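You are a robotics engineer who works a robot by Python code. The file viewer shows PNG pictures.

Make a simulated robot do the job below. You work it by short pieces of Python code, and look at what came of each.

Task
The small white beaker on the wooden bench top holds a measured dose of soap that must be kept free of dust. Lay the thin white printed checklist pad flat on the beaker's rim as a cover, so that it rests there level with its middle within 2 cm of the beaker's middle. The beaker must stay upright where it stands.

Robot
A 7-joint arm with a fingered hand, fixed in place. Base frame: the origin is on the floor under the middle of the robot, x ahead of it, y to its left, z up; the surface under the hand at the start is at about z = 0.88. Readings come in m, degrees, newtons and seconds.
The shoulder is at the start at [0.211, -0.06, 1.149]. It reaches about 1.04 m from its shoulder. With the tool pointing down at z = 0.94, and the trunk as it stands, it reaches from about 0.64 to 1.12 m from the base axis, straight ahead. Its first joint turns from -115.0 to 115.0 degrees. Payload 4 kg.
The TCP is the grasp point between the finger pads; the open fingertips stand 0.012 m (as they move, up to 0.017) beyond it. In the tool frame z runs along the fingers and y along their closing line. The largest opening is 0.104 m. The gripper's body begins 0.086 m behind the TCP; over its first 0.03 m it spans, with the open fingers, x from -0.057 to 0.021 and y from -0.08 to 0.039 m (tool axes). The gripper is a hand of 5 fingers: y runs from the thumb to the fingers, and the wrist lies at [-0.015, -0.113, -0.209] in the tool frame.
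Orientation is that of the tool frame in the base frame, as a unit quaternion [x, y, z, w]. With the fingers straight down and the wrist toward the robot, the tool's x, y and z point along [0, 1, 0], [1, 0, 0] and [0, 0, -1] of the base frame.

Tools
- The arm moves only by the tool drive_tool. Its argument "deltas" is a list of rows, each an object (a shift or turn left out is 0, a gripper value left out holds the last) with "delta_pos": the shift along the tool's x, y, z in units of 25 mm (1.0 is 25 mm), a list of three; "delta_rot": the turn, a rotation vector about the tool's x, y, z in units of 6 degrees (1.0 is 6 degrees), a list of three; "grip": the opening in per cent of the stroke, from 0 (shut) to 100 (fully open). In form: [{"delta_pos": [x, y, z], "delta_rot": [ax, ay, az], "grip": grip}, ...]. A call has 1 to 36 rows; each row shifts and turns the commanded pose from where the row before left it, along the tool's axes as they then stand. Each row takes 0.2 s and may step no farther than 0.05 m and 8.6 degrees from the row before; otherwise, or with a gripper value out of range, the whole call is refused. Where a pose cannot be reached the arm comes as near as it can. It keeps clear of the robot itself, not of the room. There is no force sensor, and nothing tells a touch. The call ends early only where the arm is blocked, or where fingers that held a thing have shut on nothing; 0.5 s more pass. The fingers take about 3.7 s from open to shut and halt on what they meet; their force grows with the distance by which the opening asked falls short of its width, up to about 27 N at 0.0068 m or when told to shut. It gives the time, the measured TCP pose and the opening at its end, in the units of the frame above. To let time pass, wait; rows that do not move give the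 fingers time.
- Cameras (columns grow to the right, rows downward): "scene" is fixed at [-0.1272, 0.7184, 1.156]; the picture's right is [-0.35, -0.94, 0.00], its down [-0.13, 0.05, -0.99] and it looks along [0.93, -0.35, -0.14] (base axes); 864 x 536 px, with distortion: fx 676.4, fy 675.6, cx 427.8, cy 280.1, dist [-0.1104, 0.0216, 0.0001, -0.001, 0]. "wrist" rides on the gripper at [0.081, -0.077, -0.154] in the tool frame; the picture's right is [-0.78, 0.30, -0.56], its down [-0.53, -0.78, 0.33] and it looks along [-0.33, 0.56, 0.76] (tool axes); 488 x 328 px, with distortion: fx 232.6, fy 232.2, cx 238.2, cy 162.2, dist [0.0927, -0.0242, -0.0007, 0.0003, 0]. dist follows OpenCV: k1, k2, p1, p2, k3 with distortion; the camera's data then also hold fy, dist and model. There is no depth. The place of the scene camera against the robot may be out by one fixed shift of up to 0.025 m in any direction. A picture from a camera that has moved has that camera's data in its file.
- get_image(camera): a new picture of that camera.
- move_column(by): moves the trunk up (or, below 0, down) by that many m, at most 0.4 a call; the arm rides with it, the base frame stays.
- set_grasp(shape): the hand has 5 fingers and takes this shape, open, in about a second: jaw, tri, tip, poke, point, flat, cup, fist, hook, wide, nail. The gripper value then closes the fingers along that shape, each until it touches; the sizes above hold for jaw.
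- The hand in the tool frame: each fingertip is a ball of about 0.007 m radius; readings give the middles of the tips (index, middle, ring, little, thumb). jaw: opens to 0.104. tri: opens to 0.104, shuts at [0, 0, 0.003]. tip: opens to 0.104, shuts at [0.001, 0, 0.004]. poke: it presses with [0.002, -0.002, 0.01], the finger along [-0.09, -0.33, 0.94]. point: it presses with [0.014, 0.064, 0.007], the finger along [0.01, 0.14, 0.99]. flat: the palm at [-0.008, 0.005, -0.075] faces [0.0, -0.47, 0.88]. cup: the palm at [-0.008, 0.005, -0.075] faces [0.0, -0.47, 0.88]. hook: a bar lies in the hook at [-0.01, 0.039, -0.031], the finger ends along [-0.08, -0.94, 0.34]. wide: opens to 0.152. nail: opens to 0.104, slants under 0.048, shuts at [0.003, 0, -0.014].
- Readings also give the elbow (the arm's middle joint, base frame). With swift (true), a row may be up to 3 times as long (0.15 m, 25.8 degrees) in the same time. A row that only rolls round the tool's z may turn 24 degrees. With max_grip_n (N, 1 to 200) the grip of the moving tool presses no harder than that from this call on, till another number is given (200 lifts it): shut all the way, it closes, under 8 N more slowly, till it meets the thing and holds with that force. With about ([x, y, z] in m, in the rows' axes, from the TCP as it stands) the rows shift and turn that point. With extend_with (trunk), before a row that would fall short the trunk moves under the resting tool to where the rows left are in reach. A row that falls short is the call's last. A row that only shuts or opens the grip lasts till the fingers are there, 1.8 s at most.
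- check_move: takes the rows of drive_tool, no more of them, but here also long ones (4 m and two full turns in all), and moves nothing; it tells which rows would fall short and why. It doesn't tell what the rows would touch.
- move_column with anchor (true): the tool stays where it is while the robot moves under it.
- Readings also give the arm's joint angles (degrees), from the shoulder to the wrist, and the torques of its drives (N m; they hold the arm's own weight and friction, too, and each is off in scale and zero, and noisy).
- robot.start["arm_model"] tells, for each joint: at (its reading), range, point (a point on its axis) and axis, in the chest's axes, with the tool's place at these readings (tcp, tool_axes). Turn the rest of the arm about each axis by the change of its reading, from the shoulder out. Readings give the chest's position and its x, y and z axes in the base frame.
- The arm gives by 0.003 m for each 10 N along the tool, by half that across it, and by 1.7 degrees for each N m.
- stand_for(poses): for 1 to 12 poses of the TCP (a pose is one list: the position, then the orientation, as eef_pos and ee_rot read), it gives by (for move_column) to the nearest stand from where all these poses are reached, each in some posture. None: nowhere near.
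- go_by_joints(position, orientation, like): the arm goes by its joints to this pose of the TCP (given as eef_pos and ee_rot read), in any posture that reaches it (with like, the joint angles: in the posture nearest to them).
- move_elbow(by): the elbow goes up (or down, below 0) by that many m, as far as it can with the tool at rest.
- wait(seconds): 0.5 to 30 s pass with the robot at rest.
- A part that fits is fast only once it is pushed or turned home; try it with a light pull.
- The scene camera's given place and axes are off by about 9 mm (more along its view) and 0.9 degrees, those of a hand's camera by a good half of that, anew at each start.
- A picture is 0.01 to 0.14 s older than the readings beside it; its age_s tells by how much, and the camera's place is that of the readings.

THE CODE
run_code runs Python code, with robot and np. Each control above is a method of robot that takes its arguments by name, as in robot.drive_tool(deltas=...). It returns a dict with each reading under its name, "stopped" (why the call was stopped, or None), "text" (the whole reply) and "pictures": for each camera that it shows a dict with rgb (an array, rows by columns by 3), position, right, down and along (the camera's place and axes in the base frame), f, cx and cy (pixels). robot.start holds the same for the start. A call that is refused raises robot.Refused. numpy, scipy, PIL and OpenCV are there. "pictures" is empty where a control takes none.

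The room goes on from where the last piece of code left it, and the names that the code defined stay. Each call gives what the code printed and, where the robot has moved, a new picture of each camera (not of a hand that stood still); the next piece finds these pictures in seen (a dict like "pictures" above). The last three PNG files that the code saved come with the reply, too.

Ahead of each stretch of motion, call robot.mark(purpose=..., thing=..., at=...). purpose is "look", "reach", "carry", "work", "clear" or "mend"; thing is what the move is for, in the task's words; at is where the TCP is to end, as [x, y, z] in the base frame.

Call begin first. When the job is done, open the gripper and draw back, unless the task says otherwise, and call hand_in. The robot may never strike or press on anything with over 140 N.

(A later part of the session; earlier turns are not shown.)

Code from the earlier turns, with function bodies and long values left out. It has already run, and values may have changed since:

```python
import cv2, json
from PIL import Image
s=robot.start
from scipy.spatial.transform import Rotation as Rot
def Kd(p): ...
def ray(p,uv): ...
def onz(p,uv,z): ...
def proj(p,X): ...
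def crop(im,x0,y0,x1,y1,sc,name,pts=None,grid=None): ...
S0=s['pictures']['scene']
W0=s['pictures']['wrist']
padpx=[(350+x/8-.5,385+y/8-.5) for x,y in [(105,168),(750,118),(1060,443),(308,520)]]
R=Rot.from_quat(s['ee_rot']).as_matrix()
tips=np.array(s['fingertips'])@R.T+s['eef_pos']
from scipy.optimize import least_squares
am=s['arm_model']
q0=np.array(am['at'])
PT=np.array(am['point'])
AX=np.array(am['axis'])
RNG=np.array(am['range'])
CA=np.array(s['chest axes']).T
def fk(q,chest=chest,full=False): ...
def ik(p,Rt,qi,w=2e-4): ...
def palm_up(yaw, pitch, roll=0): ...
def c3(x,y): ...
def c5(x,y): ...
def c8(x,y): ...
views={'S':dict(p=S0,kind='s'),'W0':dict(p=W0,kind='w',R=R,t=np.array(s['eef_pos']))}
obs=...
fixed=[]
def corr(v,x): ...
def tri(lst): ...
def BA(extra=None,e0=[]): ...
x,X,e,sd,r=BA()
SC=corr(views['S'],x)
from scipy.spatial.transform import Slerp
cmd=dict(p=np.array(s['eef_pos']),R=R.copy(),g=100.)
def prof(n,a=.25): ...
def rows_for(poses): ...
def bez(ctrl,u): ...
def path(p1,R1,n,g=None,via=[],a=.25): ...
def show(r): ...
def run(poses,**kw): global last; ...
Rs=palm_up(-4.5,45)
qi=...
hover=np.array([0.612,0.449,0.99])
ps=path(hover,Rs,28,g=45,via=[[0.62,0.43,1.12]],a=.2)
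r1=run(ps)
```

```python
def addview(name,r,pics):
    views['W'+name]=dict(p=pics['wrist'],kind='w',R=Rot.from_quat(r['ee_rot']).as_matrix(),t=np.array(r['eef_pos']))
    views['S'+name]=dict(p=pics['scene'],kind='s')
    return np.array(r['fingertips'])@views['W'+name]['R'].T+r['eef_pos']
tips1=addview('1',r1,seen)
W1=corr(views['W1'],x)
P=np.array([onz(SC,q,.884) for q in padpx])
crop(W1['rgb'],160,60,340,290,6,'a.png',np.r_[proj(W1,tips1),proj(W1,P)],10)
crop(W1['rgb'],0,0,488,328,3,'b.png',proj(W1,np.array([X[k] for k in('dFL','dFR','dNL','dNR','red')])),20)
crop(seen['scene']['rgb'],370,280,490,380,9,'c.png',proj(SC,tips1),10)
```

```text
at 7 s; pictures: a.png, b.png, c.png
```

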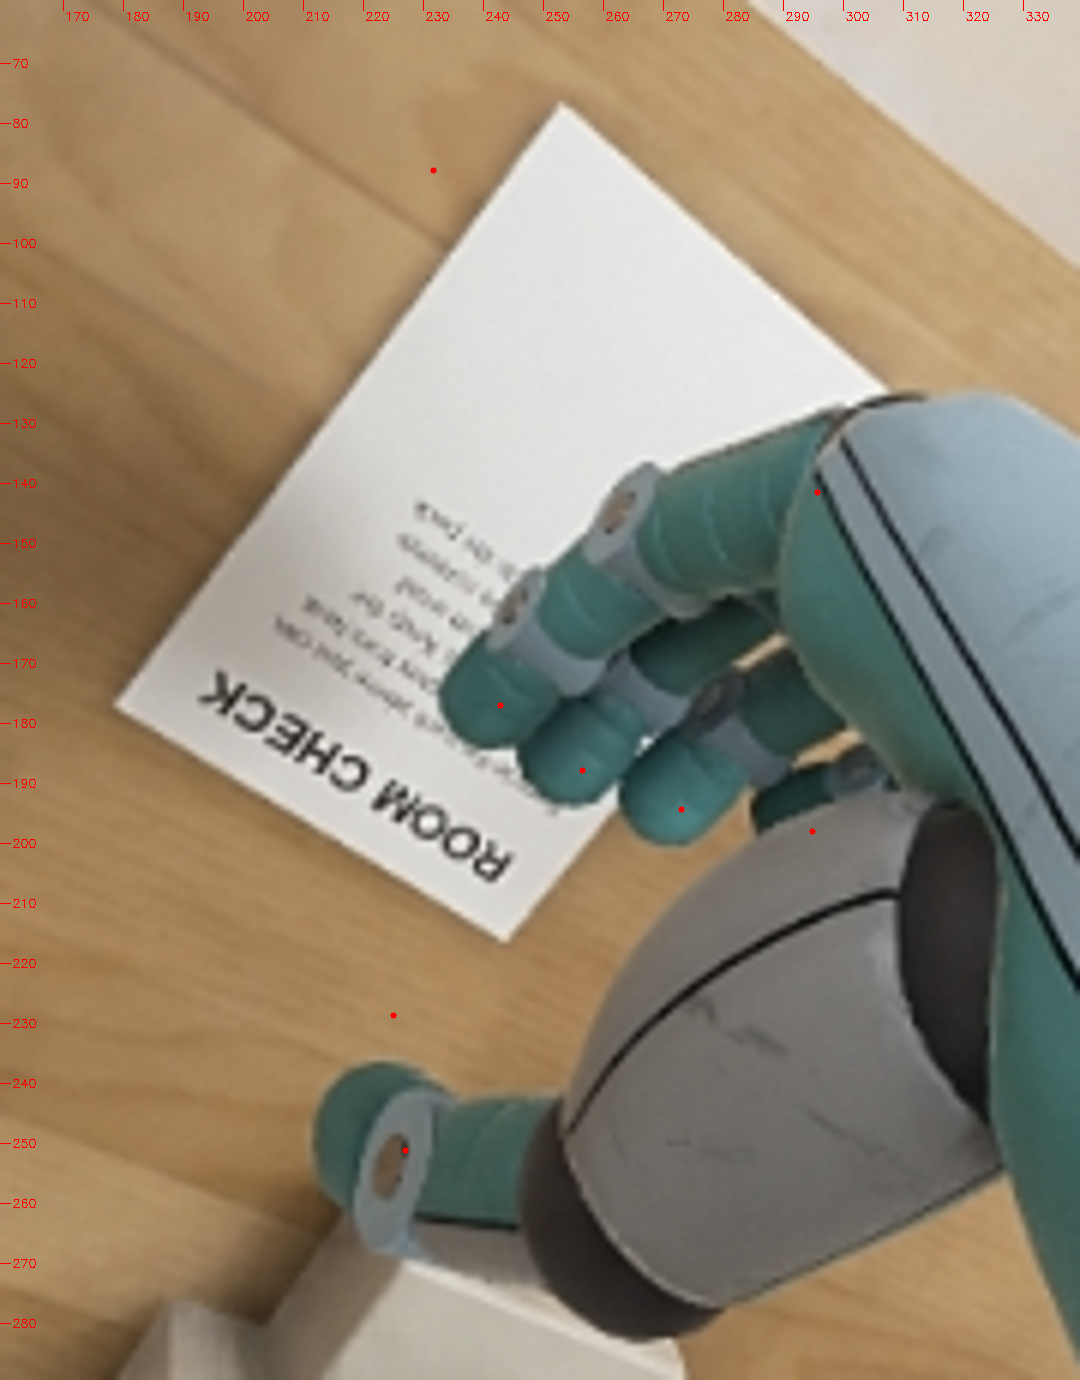

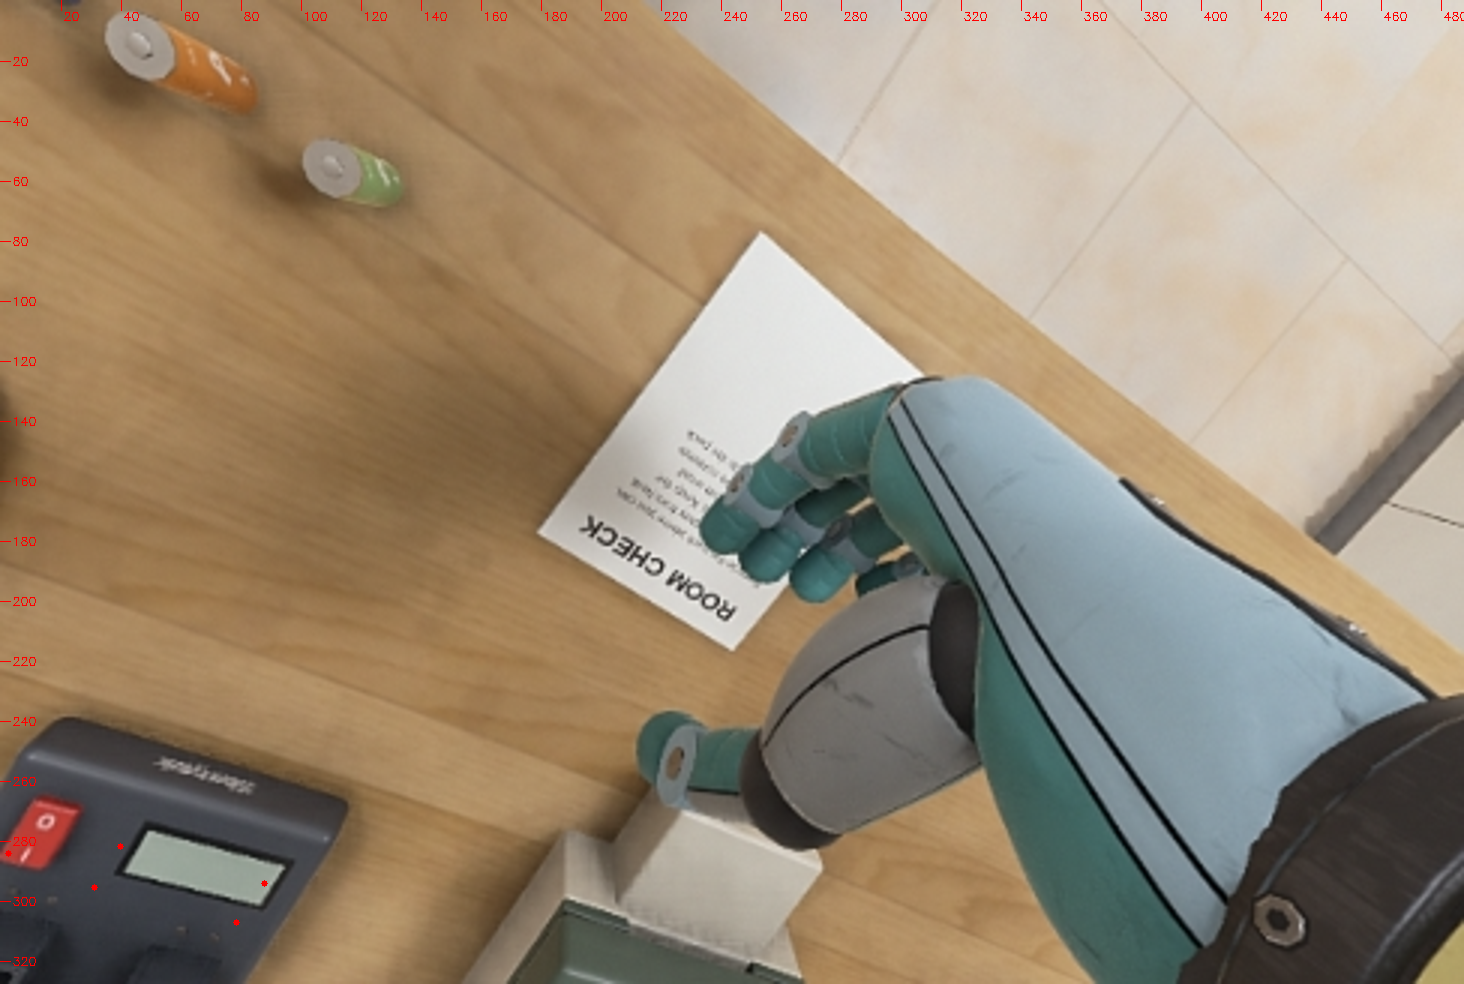

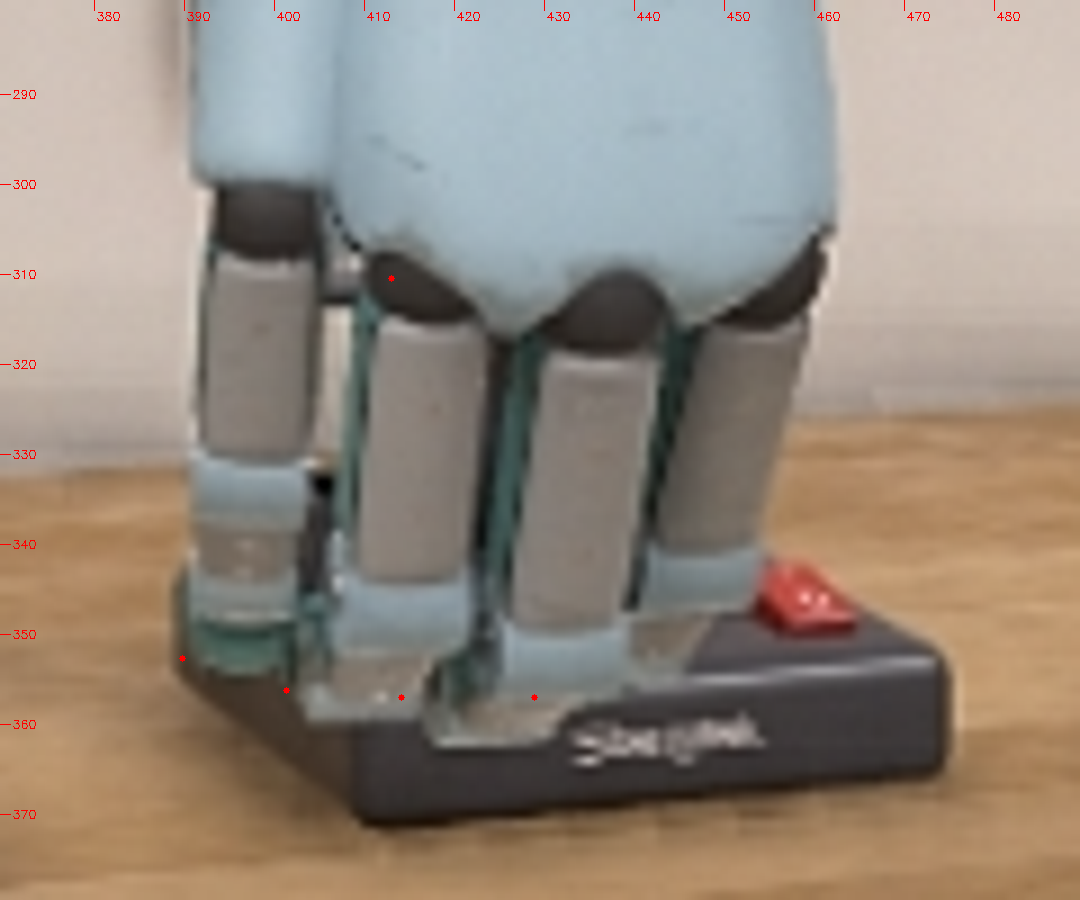

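```python
def cc(x0,y0,sc): return lambda x,y:(x0+x/sc-.5,y0+y/sc-.5)
c6=cc(160,60,6)
obs+=[('W1','pFL',c6(506,943),.5),('W1','pFR',c6(113,705),.5),('W1','pNR',c6(561,100),.5),
      ('S','pFL',padpx[0],.5),('S','pFR',padpx[1],.5),('S','pNR',padpx[2],.5),
      ('W1','dNR',c3(148,829),.7),('W1','dFR',c3(123,872),.7),('W1','dFL',c3(260,904),.7),('W1','dNL',c3(288,864),.7),('W1','red',c3(40,834),1.2),
      ('W1','bG',c3(331,166),.7),('W1','bO',c3(138,44),.7),('S','bG',c5(893,428),.7),('S','bO',c5(1049,409),.7)]
for i,q in [(0,(497,695)),(1,(577,750)),(2,(677,790)),(4,(385,1137))]: fixed.append(('W1',tips1[i],c6(*q),2))
def ex(C,X,e):
    return np.array([(X['pFL'][2]-X['pFR'][2])/.0003,(X['pNR'][2]-X['pFR'][2])/.0003,(X['bG'][2]-X['bO'][2])/.0005])
x,X,e,sd,r=BA(ex)
print(x[:12],sd[:12],np.sqrt(np.mean(r.fun**2)),np.abs(r.fun).max())
for i,(k,v) in enumerate(X.items()): print(k,v,sd[12+3*i:15+3*i])
SC=corr(views['S'],x);W1=corr(views['W1'],x)
zt=X['pFR'][2]
P=np.array([onz(SC,q,zt) for q in padpx]);print(P,P.mean(0),np.array([np.linalg.norm(P[i]-P[(i+1)%4]) for i in range(4)]))
for q in [(0,519),(200+0/4,340+632/4),(200+640/4,340+552/4),(200+1280/4,340+455/4),(864,391)]: print('edge',onz(SC,q,zt-.004))
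for q in [c3(640,0),c6(748,0),c6(1080,268),c3(1330,552),c3(1464,655)]: print('edge w',onz(W1,q,zt-.006))
crop(seen['scene']['rgb'],370,280,490,380,9,'c.png',proj(SC,tips1),10)
```

```text
[ 0.0045 -0.0023  0.0021 -0.0066 -0.002   0.0014  0.0036  0.0001 -0.0057
  0.0027  0.0042  0.003 ] [0.0057 0.0045 0.0045 0.0033 0.0042 0.0038 0.0014 0.0014 0.001  0.0044
 0.0036 0.0047] 0.45496862793596426 3.029376809996819
bG [0.5648 0.3044 0.9323] [0.0009 0.001  0.0023]
bO [0.5648 0.2601 0.9324] [0.0009 0.0013 0.0022]
dFL [0.829  0.39   0.9091] [0.0022 0.001  0.0026]
dFR [0.8295 0.3417 0.9086] [0.0021 0.0008 0.0026]
dNL [0.8105 0.3912 0.9072] [0.002  0.0009 0.0026]
dNR [0.8108 0.342  0.9073] [0.002  0.0007 0.0026]
lidFL [0.7464 0.0783 0.9244] [0.0017 0.0017 0.0023]
lidFR [0.7461 0.0076 0.9248] [0.002  0.0022 0.0023]
lidNL [0.7122 0.0785 0.924 ] [0.0015 0.0016 0.0022]
pFL [0.6587 0.5103 0.8875] [0.0012 0.0016 0.0027]
pFR [0.6495 0.4068 0.8875] [0.001  0.0009 0.0026]
pNR [0.5046 0.4193 0.8875] [0.0011 0.0012 0.0026]
plFL [0.894  0.3871 0.9626] [0.0027 0.0013 0.0025]
plFR [0.8934 0.3094 0.9632] [0.0027 0.0011 0.0024]
plNL [0.8589 0.3876 0.9624] [0.0024 0.0012 0.0024]
plNR [0.8572 0.3097 0.9626] [0.0023 0.0009 0.0023]
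plusL [0.8741 0.3766 0.9638] [0.0025 0.0012 0.0024]
plusR [0.8741 0.3209 0.9633] [0.0025 0.001  0.0024]
plusT [0.7717 0.1999 0.9637] [0.0016 0.0009 0.0021]
red [0.8196 0.314  0.9116] [0.002  0.0008 0.0026]
stest [0.6939 0.0438 0.9053] [0.0015 0.0019 0.0023]
test [0.7017 0.2015 0.9112] [0.0012 0.0009 0.0023]
[[0.6588 0.5103 0.8875]
 [0.649  0.4068 0.8875]
 [0.5046 0.4194 0.8875]
 [0.5129 0.5223 0.8875]] [0.5813 0.4647 0.8875] [0.104  0.145  0.1033 0.1464]
edge [0.4714 0.8755 0.8835]
edge [0.4665 0.7113 0.8835]
edge [0.4635 0.5653 0.8835]
edge [0.4646 0.3944 0.8835]
edge [ 0.476  -0.157   0.8835]
edge w [0.4697 0.3473 0.8815]
edge w [0.4698 0.4408 0.8815]
edge w [0.4702 0.5319 0.8815]
edge w [0.4712 0.7518 0.8815]
edge w [0.4724 0.875  0.8815]
at 7 s; pictures: c.png
```

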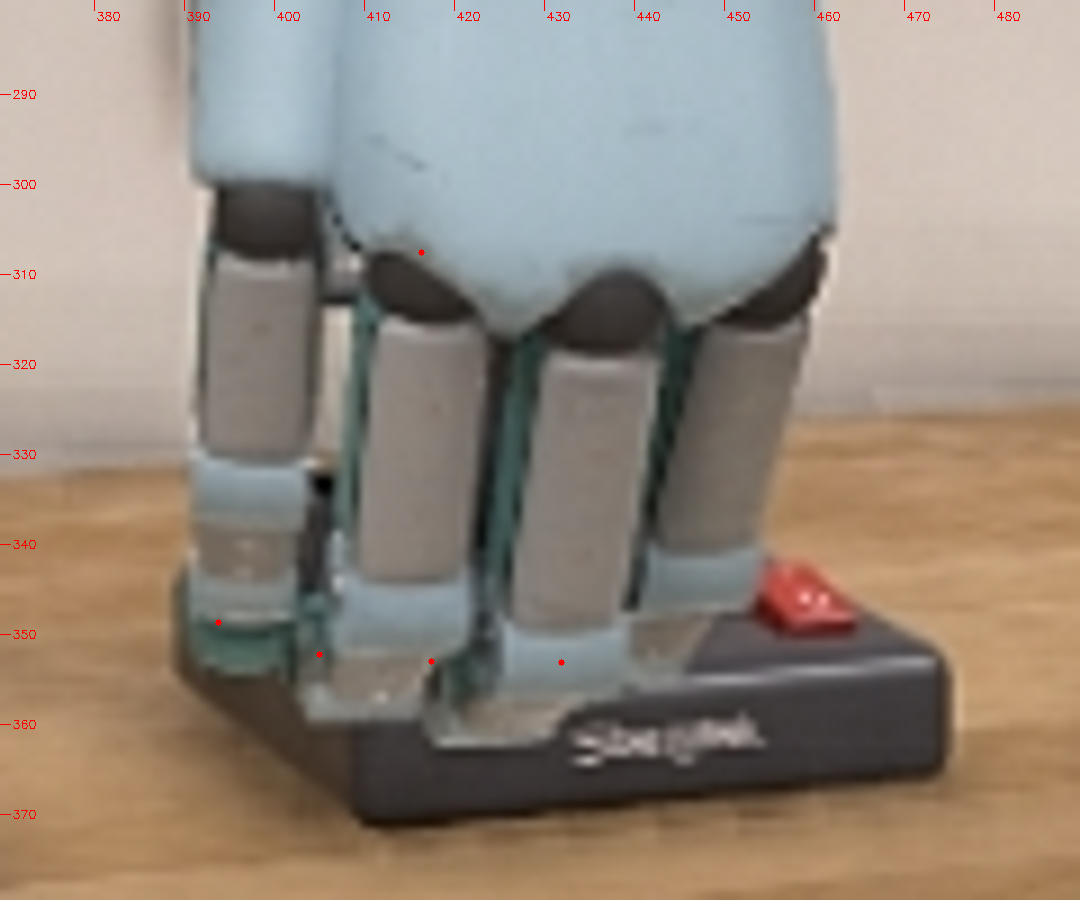

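```python
Rs=palm_up(-4.8,55,0)
Rs=Rot.from_rotvec(np.radians(-2)*np.array([1,0,0])).as_matrix()@Rs
ft=np.array(r1['fingertips']); mid=(ft[0]+ft[1])/2
print(ft@Rs.T)
u=np.array([np.cos(np.radians(-4.85)),np.sin(np.radians(-4.85)),0])
press=np.array([0.5813,0.465,0.886])-0.008*u
p2=press+[0,0,.007+.012]-Rs@mid
print(p2)
robot.mark(purpose='reach',thing='checklist pad',at=(p2-[0,0,.013]).tolist())
r2=run(path(p2,Rs,8,a=.4))
```

```text
[[-0.0239 -0.0047 -0.0214]
 [-0.0211  0.0122 -0.0213]
 [-0.0233  0.0284 -0.0182]
 [-0.0304  0.0448 -0.0096]
 [ 0.0279 -0.0008  0.0164]]
[0.5958 0.4619 0.9264]
stopped None t 8.8 pos [0.597, 0.4606, 0.9261] err mm [ 1.1644 -1.3205 -0.2613] rot err [ 0.1909 -0.2808 -0.0116]
 w 0.0478 tips [[0.0059, 0.0316, 0.0042], [-0.0111, 0.0301, 0.0044], [-0.027, 0.0309, -0.0006], [-0.0424, 0.0325, -0.0129], [-0.001, -0.0323, 0.0026]]
 q [-41.8, 52.5, 24.2, 83.2, -23.7, 51.8, -102.0] tau [-1.49, -27.53, 4.85, -8.03, 0.3, -0.11, -0.11] chest [0.2117, 0.0014, 1.1486]
 tips base [[0.5732, 0.456, 0.9046], [0.576, 0.4729, 0.9047], [0.5738, 0.4891, 0.9078], [0.5667, 0.5054, 0.9165], [0.6249, 0.4598, 0.9427]]
at 9 s; pictures: scene, wrist
```

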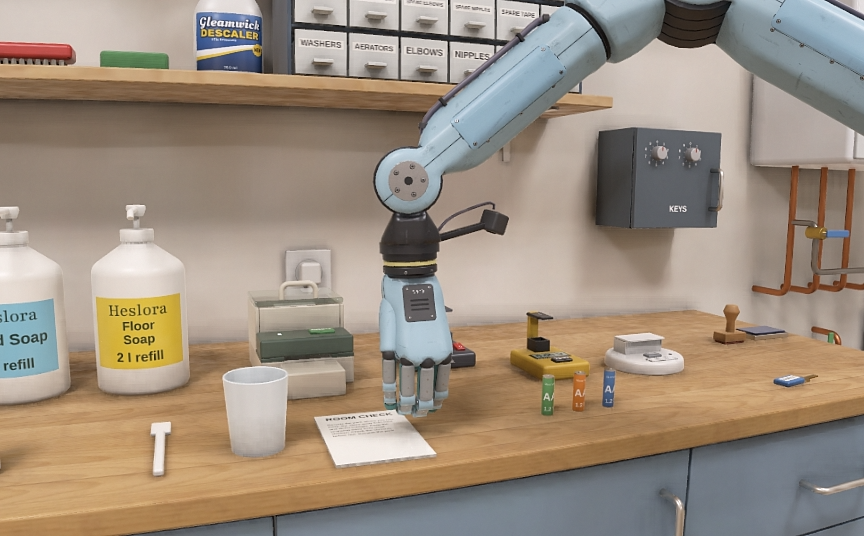

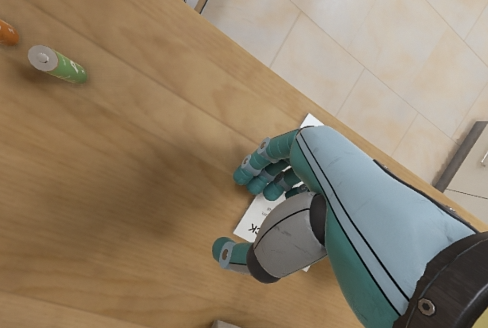

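```python
tips2=addview('2',r2,seen)
g=robot.get_image(camera='scene'); im=g['pictures']['scene']['rgb']
print(g['text'][:200])
crop(im,300,395,460,475,9,'a.png',proj(SC,tips2),10)
crop(seen['wrist']['rgb'],0,0,488,328,3,'b.png',None,20)
d=np.abs(im.astype(int)-S0['rgb'].astype(int)).max(2)
d2=np.abs(im.astype(int)-seen['scene']['rgb'].astype(int)).max(2); print(d2[395:475,300:460].max())
Image.fromarray(np.clip(d*3,0,255).astype(np.uint8)).save('c.png')
```

```text
taken
176
at 9 s; pictures: a.png, b.png, c.png
```

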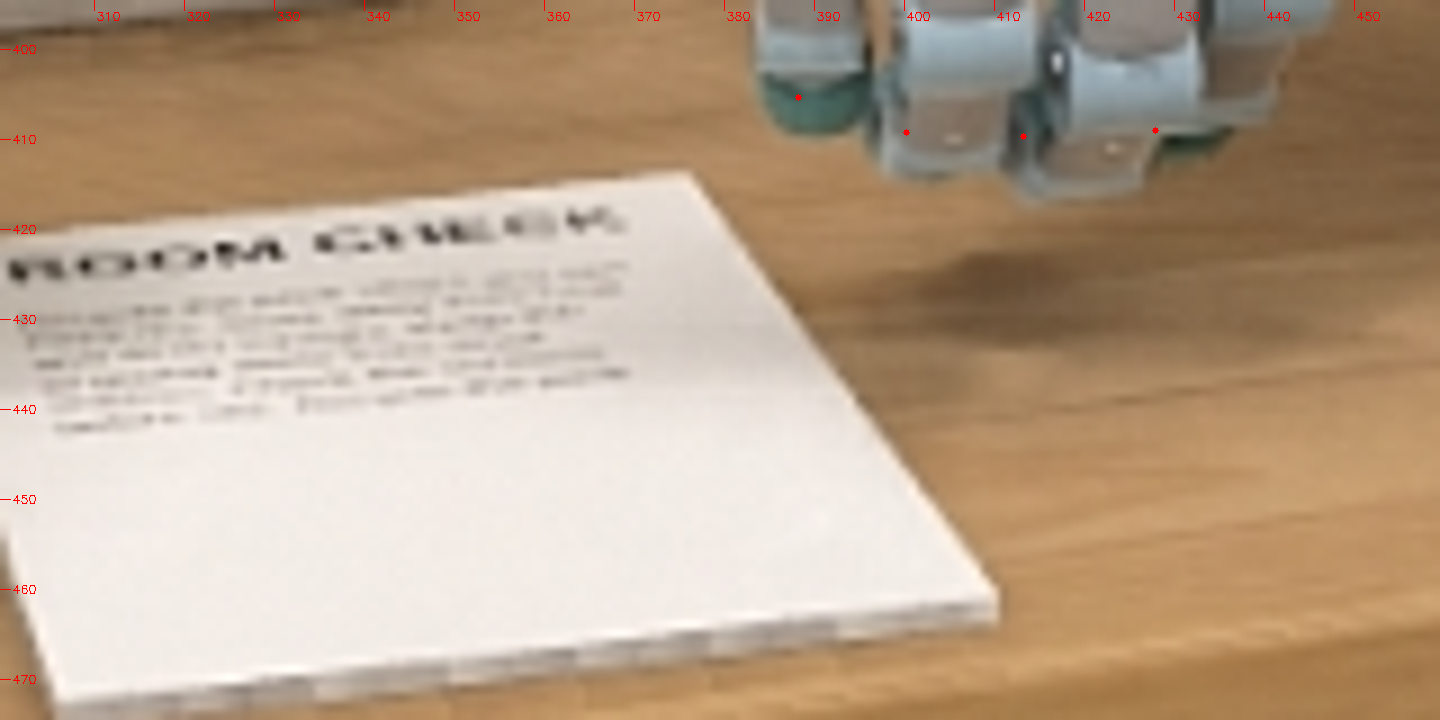

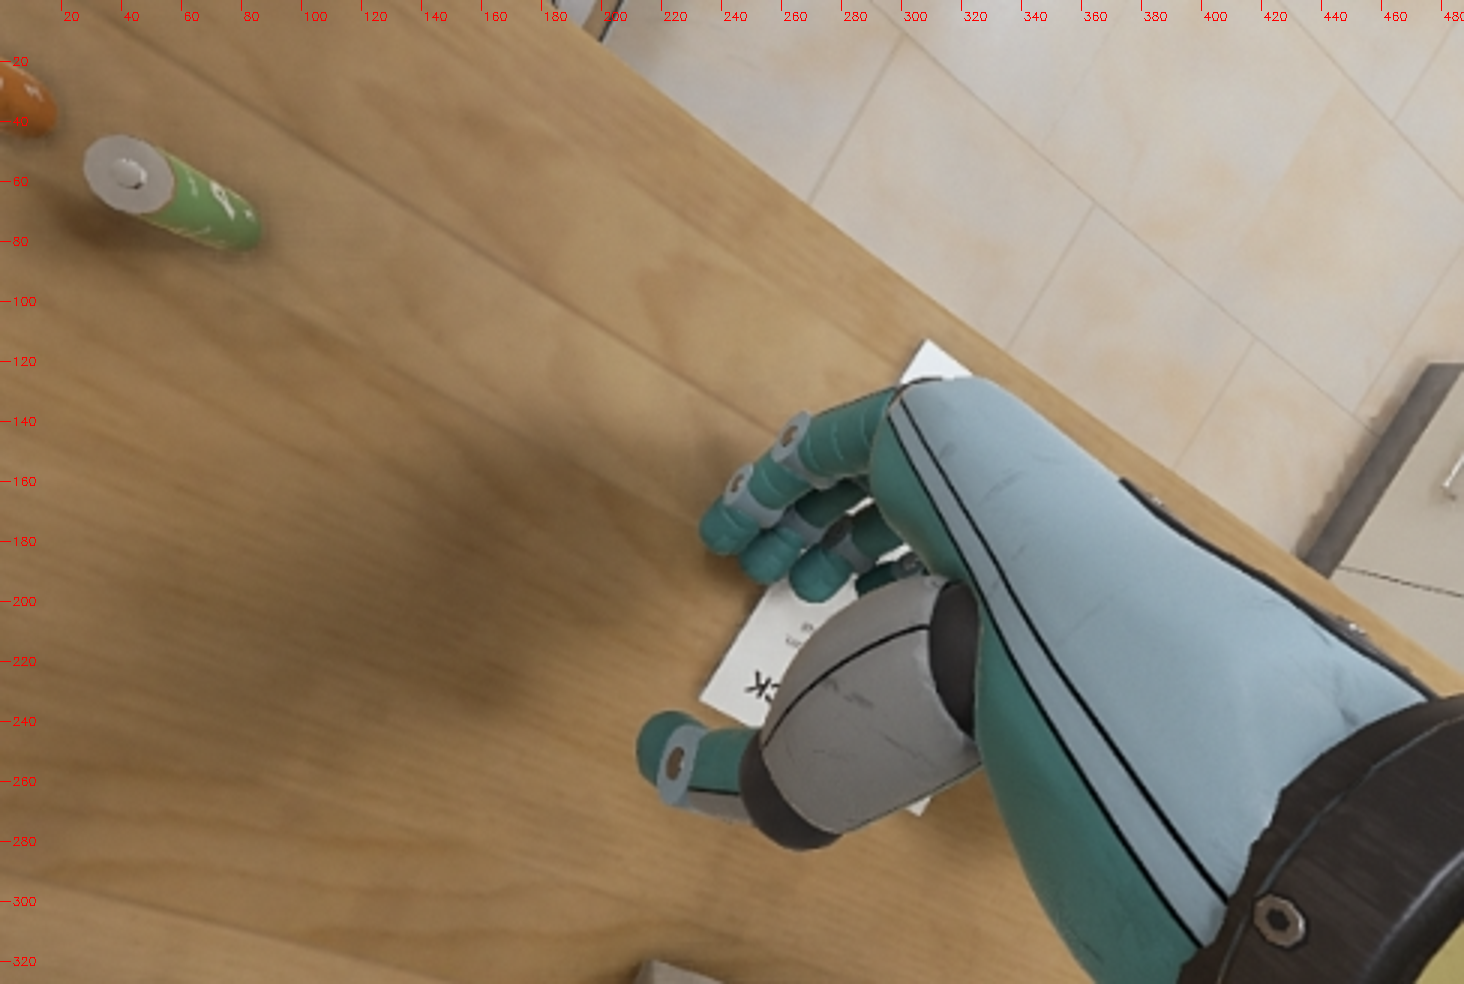

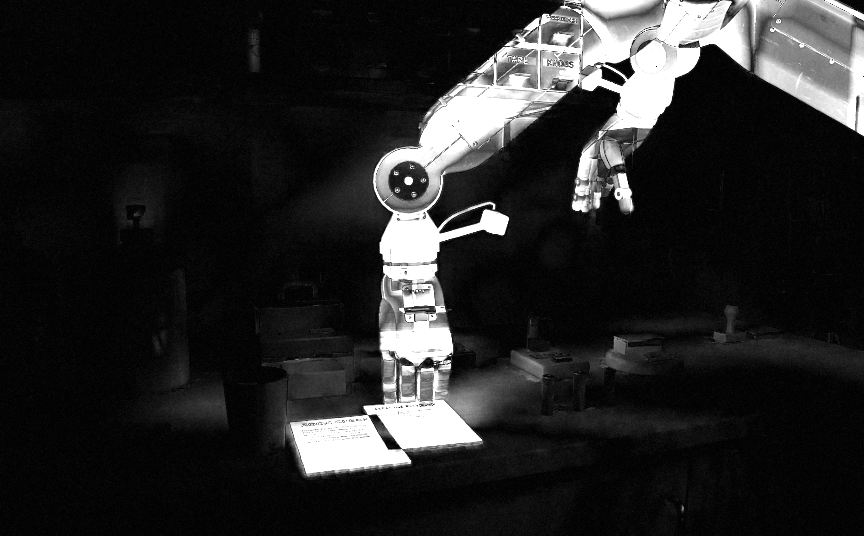

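```python
import time
ga=robot.get_image(camera='scene')['pictures']['scene']
time.sleep(.5)
gw=robot.get_image(camera='wrist')['pictures']['wrist']
gb=robot.get_image(camera='scene')['pictures']['scene']
print(np.abs(im.astype(int)-ga['rgb'])[395:490,260:460].max(),np.abs(gb['rgb'].astype(int)-ga['rgb'])[395:490,260:460].max())
crop(gb['rgb'],210,355,460,495,6,'a.png',None,10)
crop(gw['rgb'],0,0,488,328,3,'b.png',None,20)
```

```text
5 5
at 9 s; pictures: a.png, b.png
```

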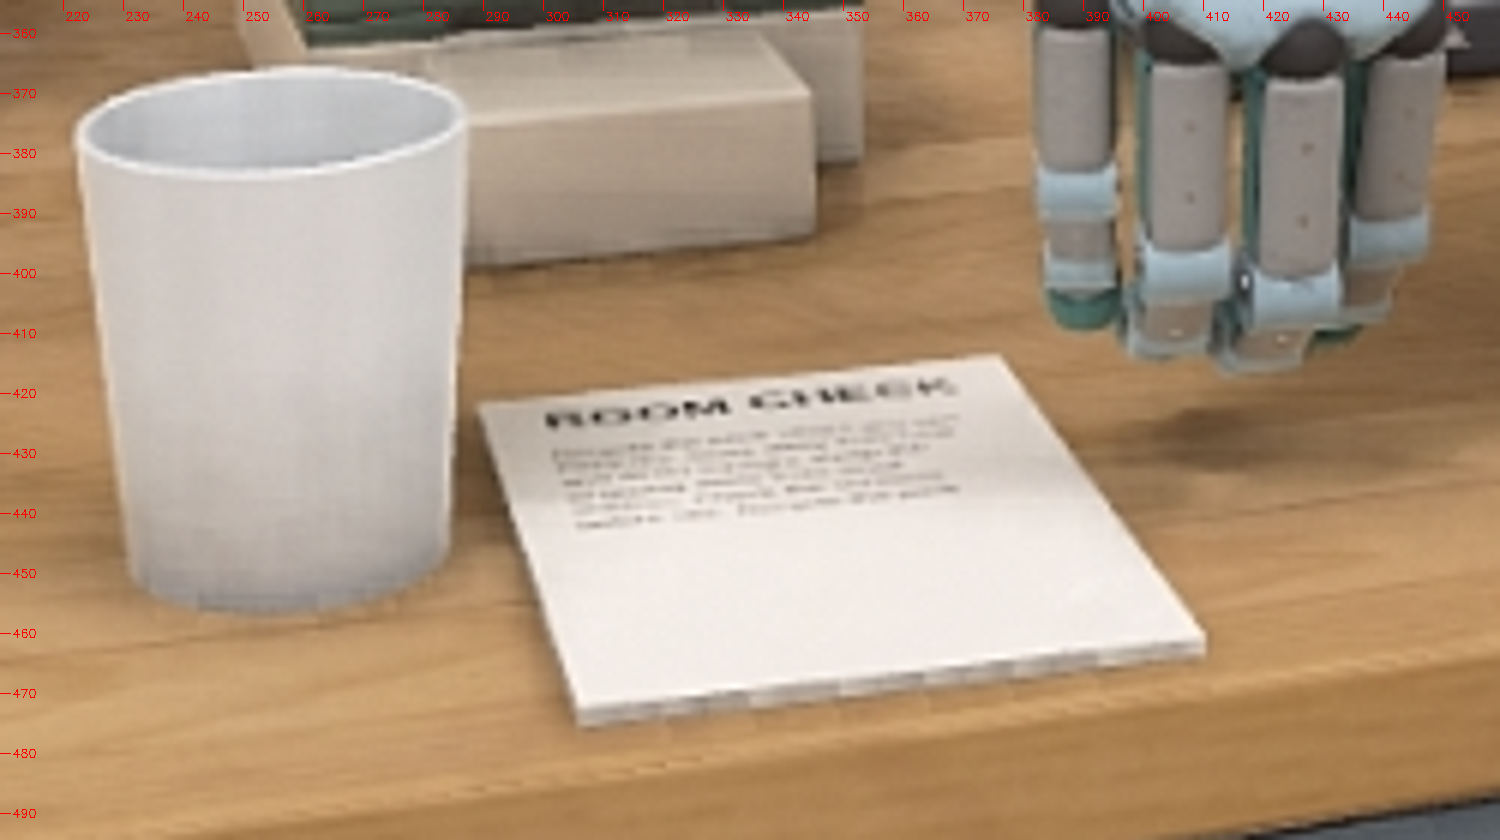

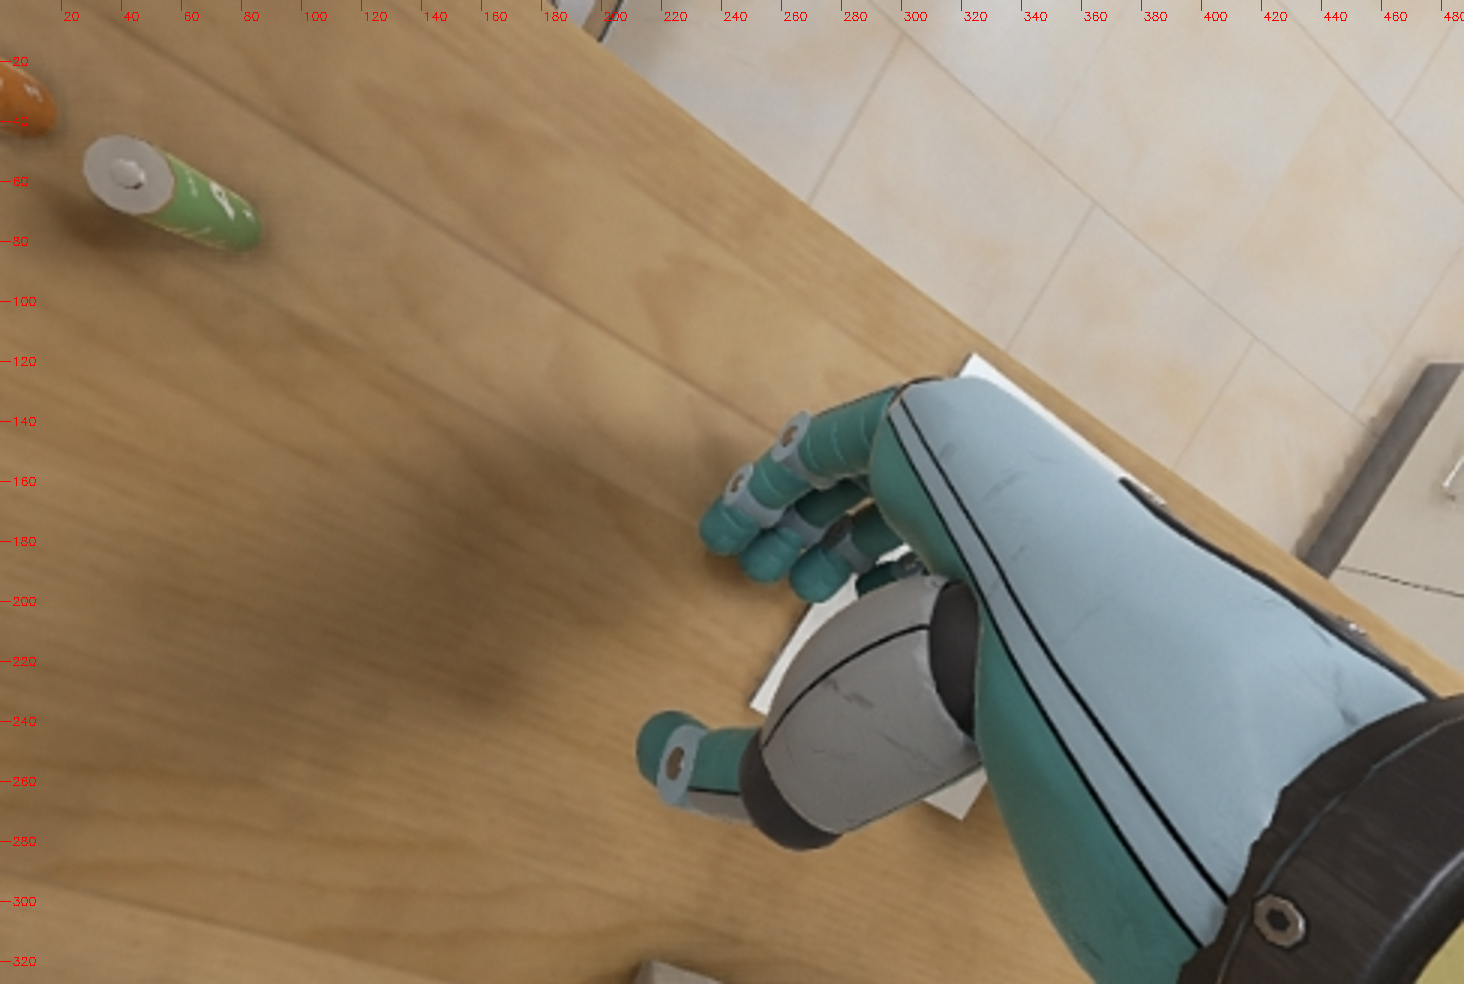

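```python
cs=cc(210,355,6)
pad2=[cs(477,403),cs(998,353),cs(1206,632),cs(578,711)]
obs+=[('W2','qFL',c3(962,820),.6),('W2','qFR',c3(751,706),.6),('W2','qNR',c3(974,352),.6),('S','qFL',pad2[0],.5),('S','qFR',pad2[1],.5),('S','qNR',pad2[2],.5),('W2','bG',c3(125,173),.7)]
fixed=[(v,Xf,uv,(3 if v[0]=='W' else sg)) for v,Xf,uv,sg in fixed]
def ex(C,X,e):
    r=[(X[k][2]-e[0])/.0003 for k in('pFL','pFR','pNR','qFL','qFR','qNR')]+[(X['bG'][2]-X['bO'][2])/.0005]
    for q in [c3(640,0),c6(748,0),c6(1080,268),c3(1330,552),c3(1464,655)]: r.append((onz(C['W1'],q,e[0]-.006)[0]-e[1])/.001)
    for q in [c3(545,0),c3(806,206),c3(1330,579),c3(1464,671)]: r.append((onz(C['W2'],q,e[0]-.006)[0]-e[1])/.001)
    return np.array(r)
x,X,e,sd,r=BA(ex,[.885,.47])
print(x[:12],sd[:12],np.sqrt(np.mean(r.fun**2)),np.abs(r.fun).max(),e,sd[-2:])
for k in('pFL','pFR','pNR','qFL','qFR','qNR','bG'): print(k,X[k])
SC=corr(views['S'],x);W2=corr(views['W2'],x)
zt=e[0]
P=np.array([onz(SC,q,zt) for q in pad2]);print(P,P.mean(0),np.array([np.linalg.norm(P[i]-P[(i+1)%4]) for i in range(4)]))
# beaker fit
rim=[cs(*q) for q in [(76,138),(100,103),(180,77),(300,66),(400,76),(450,96),(468,120),(440,150),(350,173),(240,181),(150,175),(95,160)]]
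base=[cs(*q) for q in [(131,575),(160,600),(210,612),(270,615),(340,607),(400,590),(440,566)]]
def fb(b):
    r=[]
    th=np.linspace(0,2*np.pi,1500)
    for pts,rad,z in((rim,b[2],b[3]),(base,b[4],zt-.004)):
        c=proj(SC,np.c_[b[0]+rad*np.cos(th),b[1]+rad*np.sin(th),z+0*th])
        r+=[cv2.pointPolygonTest(c.astype(np.float32),q,True) for q in pts]
    return np.array(r)
rb=least_squares(fb,[.575,.65,.035,.97,.028],diff_step=1e-3,x_scale=.01);print(rb.x,rb.fun)
```

```text
[ 0.0012 -0.0048  0.0001 -0.0075 -0.0044  0.0051  0.0045 -0.0023 -0.006
 -0.0034  0.0009  0.0006] [0.0045 0.0034 0.0036 0.0026 0.0034 0.0026 0.0012 0.0012 0.0011 0.0035
 0.0023 0.0035] 0.432955008098029 2.615083429437656 [0.8872 0.4683] [0.002  0.0011]
pFL [0.6583 0.5105 0.8872]
pFR [0.6495 0.4066 0.8872]
pNR [0.5036 0.4188 0.8871]
qFL [0.6274 0.6058 0.8871]
qFR [0.6226 0.503  0.8872]
qNR [0.477  0.5089 0.8873]
bG [0.5647 0.3032 0.932 ]
[[0.6273 0.6061 0.8872]
 [0.624  0.5029 0.8872]
 [0.4775 0.5087 0.8872]
 [0.4793 0.613  0.8872]] [0.552  0.5577 0.8872] [0.1032 0.1466 0.1042 0.1482]
[0.5703 0.6479 0.0341 0.9622 0.0278] [ 0.7757 -0.5171 -0.9066 -0.8057 -0.1918  0.7695  0.4354 -0.8527 -0.6145
 -0.3711 -0.2621 -0.1048 -0.0042 -0.1007  0.031   0.0372  0.1191  0.0583
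 -0.0561]
at 9 s; pictures: none, as the robot has not moved
```

```python
press=np.array([0.542,0.5545,0.8915])
p3=press-Rs@mid
robot.mark(purpose='reach',thing='checklist pad',at=p3.tolist())
up=p3+[0,0,.018]
ps=path(p3,Rs,10,via=[up,up],a=.45)
print(np.array([q[0] for q in ps]))
r3=run(ps)
```

```text
[[0.5935 0.4686 0.9267]
 [0.5874 0.4859 0.9276]
 [0.5798 0.5074 0.9285]
 [0.573  0.5266 0.9289]
 [0.5684 0.5396 0.928 ]
 [0.5659 0.5469 0.9258]
 [0.5648 0.5499 0.922 ]
 [0.5645 0.5507 0.9177]
 [0.5645 0.5507 0.9142]
 [0.5645 0.5507 0.9129]]
stopped None t 11.5 pos [0.5649, 0.5497, 0.9135] err mm [ 0.3931 -1.0441  0.6387] rot err [ 0.1001 -0.0197  0.0369]
 w 0.0478 tips [[0.0059, 0.0316, 0.0042], [-0.0111, 0.0301, 0.0044], [-0.027, 0.0309, -0.0006], [-0.0424, 0.0325, -0.0129], [-0.001, -0.0323, 0.0026]]
 q [-50.5, 61.1, 24.3, 66.4, -23.7, 59.5, -98.9] tau [-1.61, -29.94, 3.78, -8.81, 0.25, -0.01, -0.06] chest [0.2116, 0.0017, 1.1486]
 tips base [[0.541, 0.5451, 0.8921], [0.5438, 0.5619, 0.8922], [0.5416, 0.5781, 0.8953], [0.5345, 0.5945, 0.9039], [0.5928, 0.5489, 0.9299]]
at 11 s; pictures: scene, wrist
```

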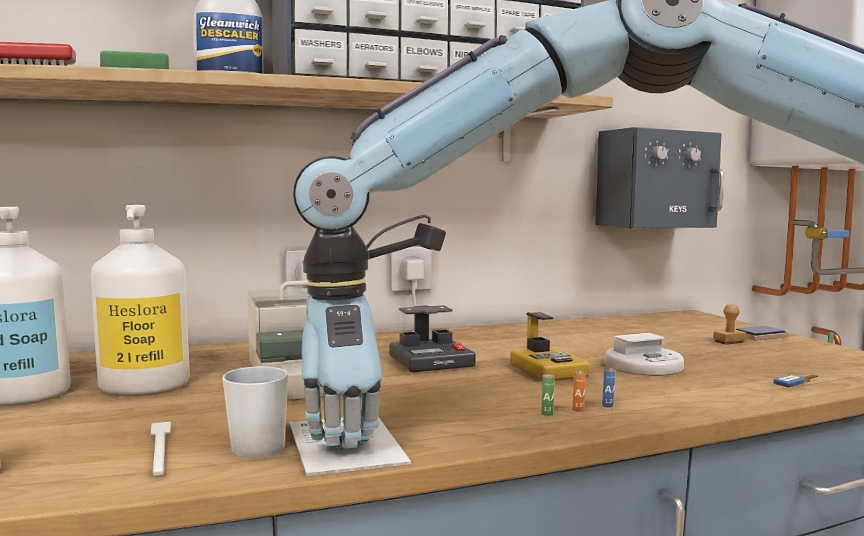

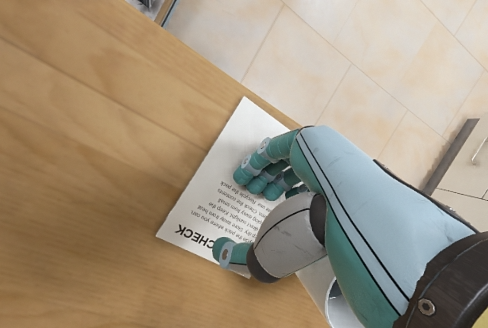

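```python
tips3=addview('3',r3,seen)
W3=corr(views['W3'],x)
crop(seen['scene']['rgb'],280,400,420,485,10,'a.png',proj(SC,tips3),10)
crop(W3['rgb'],140,80,380,328,5,'b.png',np.r_[proj(W3,tips3),proj(W3,np.array([X[k] for k in('qFL','qFR','qNR')]))],10)
def jz(r):
    p,Rm,pts,axs=fk(np.array(r['joint angles']),np.array(r['chest position']),True)
    return np.cross(axs,p-pts)
print(jz(r3))
```

```text
[[ 0.6099 -0.3532  0.    ]
 [-0.1491 -0.1808 -0.6953]
 [-0.4531  0.3012  0.101 ]
 [-0.2815 -0.2953 -0.2989]
 [-0.207   0.0302 -0.0265]
 [-0.0556 -0.2282  0.0178]
 [-0.0179 -0.0339  0.0015]]
at 11 s; pictures: a.png, b.png
```

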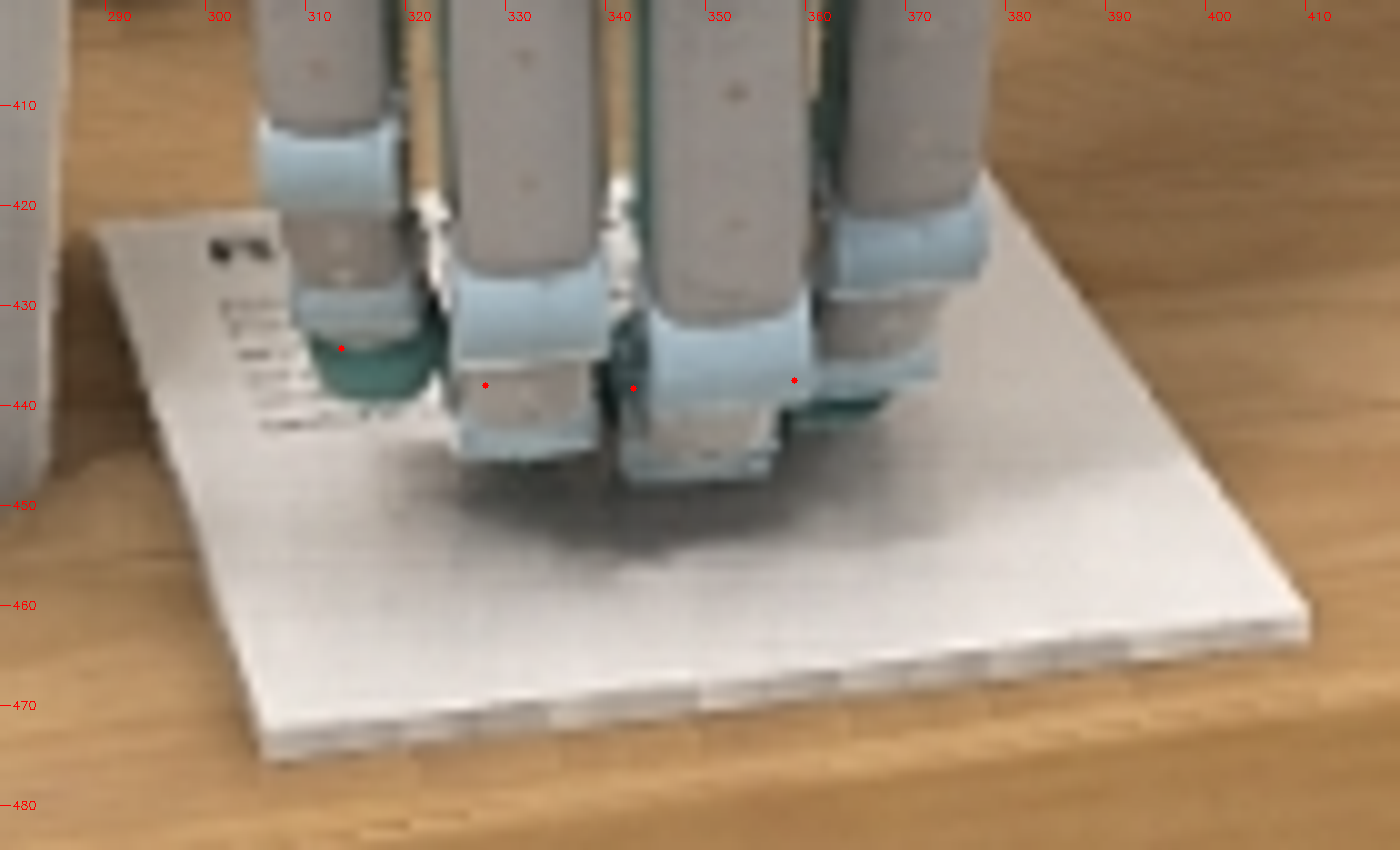

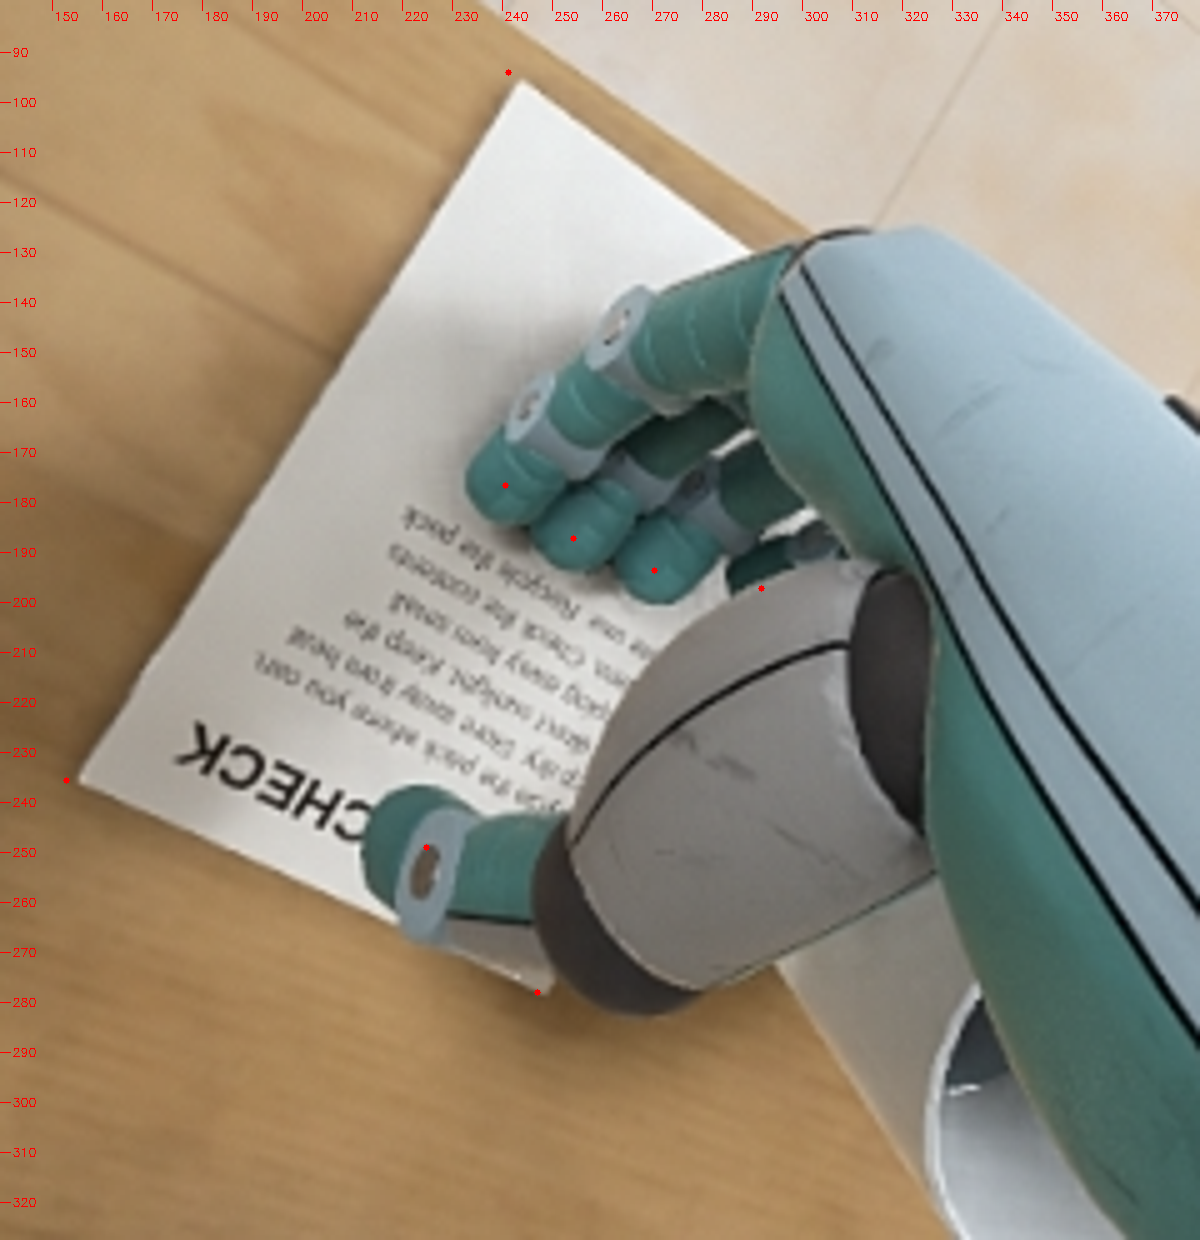

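```python
cw=cc(140,80,5); c10=cc(280,400,10)
obs+=[('W3','qFL',cw(547,996),.6),('W3','qFR',cw(77,779),.5),('W3','qNR',cw(522,79),.5)]
fixed+=[('S',tips3[3],c10(372,343),1.2),('S',tips3[0],c10(825,365),1.5)]
def ex2(C,X,e):
    r=list(ex(C,X,e))
    for a,nl in(('p',padpx[3]),('q',pad2[3])):
        FL,FR,NR=X[a+'FL'],X[a+'FR'],X[a+'NR']
        r+=[(np.linalg.norm(FL-FR)-e[2])/.0003,(np.linalg.norm(NR-FR)-e[3])/.0003,(FL-FR)@(NR-FR)/.148/.0003]
        r+=list((proj(C['S'],FL+NR-FR)[0]-nl)/.5)
    return np.array(r)
x,X,e,sd,r=BA(ex2,[.885,.47,.105,.148])
print(x[:12],sd[:12],np.sqrt(np.mean(r.fun**2)),np.abs(r.fun).max(),e,sd[-4:])
for k in('pFL','pFR','pNR','qFL','qFR','qNR','bG'): print(k,X[k])
SC=corr(views['S'],x);zt=e[0]
rb=least_squares(fb,[.575,.65,.035,.97,.028],diff_step=1e-3,x_scale=.01);print(rb.x)
```

```text
[-0.0044  0.0013  0.0045 -0.0067 -0.0001  0.0029  0.0047 -0.0034 -0.0062
 -0.0074 -0.001   0.0031] [0.0027 0.0019 0.0028 0.0022 0.0029 0.0023 0.0009 0.0012 0.0011 0.0032
 0.0019 0.0027] 0.5051035237791485 3.001986857087843 [0.8854 0.467  0.1047 0.1477] [0.0009 0.0009 0.0005 0.0007]
pFL [0.6589 0.5124 0.8854]
pFR [0.6502 0.408  0.8853]
pNR [0.503  0.4202 0.8854]
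qFL [0.6284 0.6096 0.8853]
qFR [0.6233 0.5051 0.8854]
qNR [0.4759 0.5121 0.8855]
bG [0.5648 0.3028 0.9308]
[0.5718 0.6518 0.0344 0.9613 0.0282]
at 11 s; pictures: none, as the robot has not moved
```

```python
p4=p3+[0,0,-.003]
robot.mark(purpose='work',thing='checklist pad',at=p4.tolist())
r4=run(path(p4,Rs,2))
```

```text
stopped None t 12.0 pos [0.564, 0.5508, 0.9119] err mm [-0.5069  0.0559  2.0387] rot err [ 0.1489 -0.0244 -0.1174]
 w 0.0474 tips [[0.0063, 0.0298, 0.0041], [-0.0111, 0.0301, 0.0044], [-0.027, 0.0309, -0.0006], [-0.0424, 0.0325, -0.0129], [-0.001, -0.0323, 0.0026]]
 q [-50.5, 61.3, 24.3, 66.4, -23.7, 59.4, -98.9] tau [-1.42, -28.56, 3.96, -8.19, 0.19, -0.16, -0.02] chest [0.2115, 0.0016, 1.1486]
 tips base [[0.5415, 0.5458, 0.8916], [0.5429, 0.5631, 0.8906], [0.5408, 0.5793, 0.8937], [0.5337, 0.5957, 0.9024], [0.5919, 0.5499, 0.9283]]
at 12 s; pictures: scene, wrist
```

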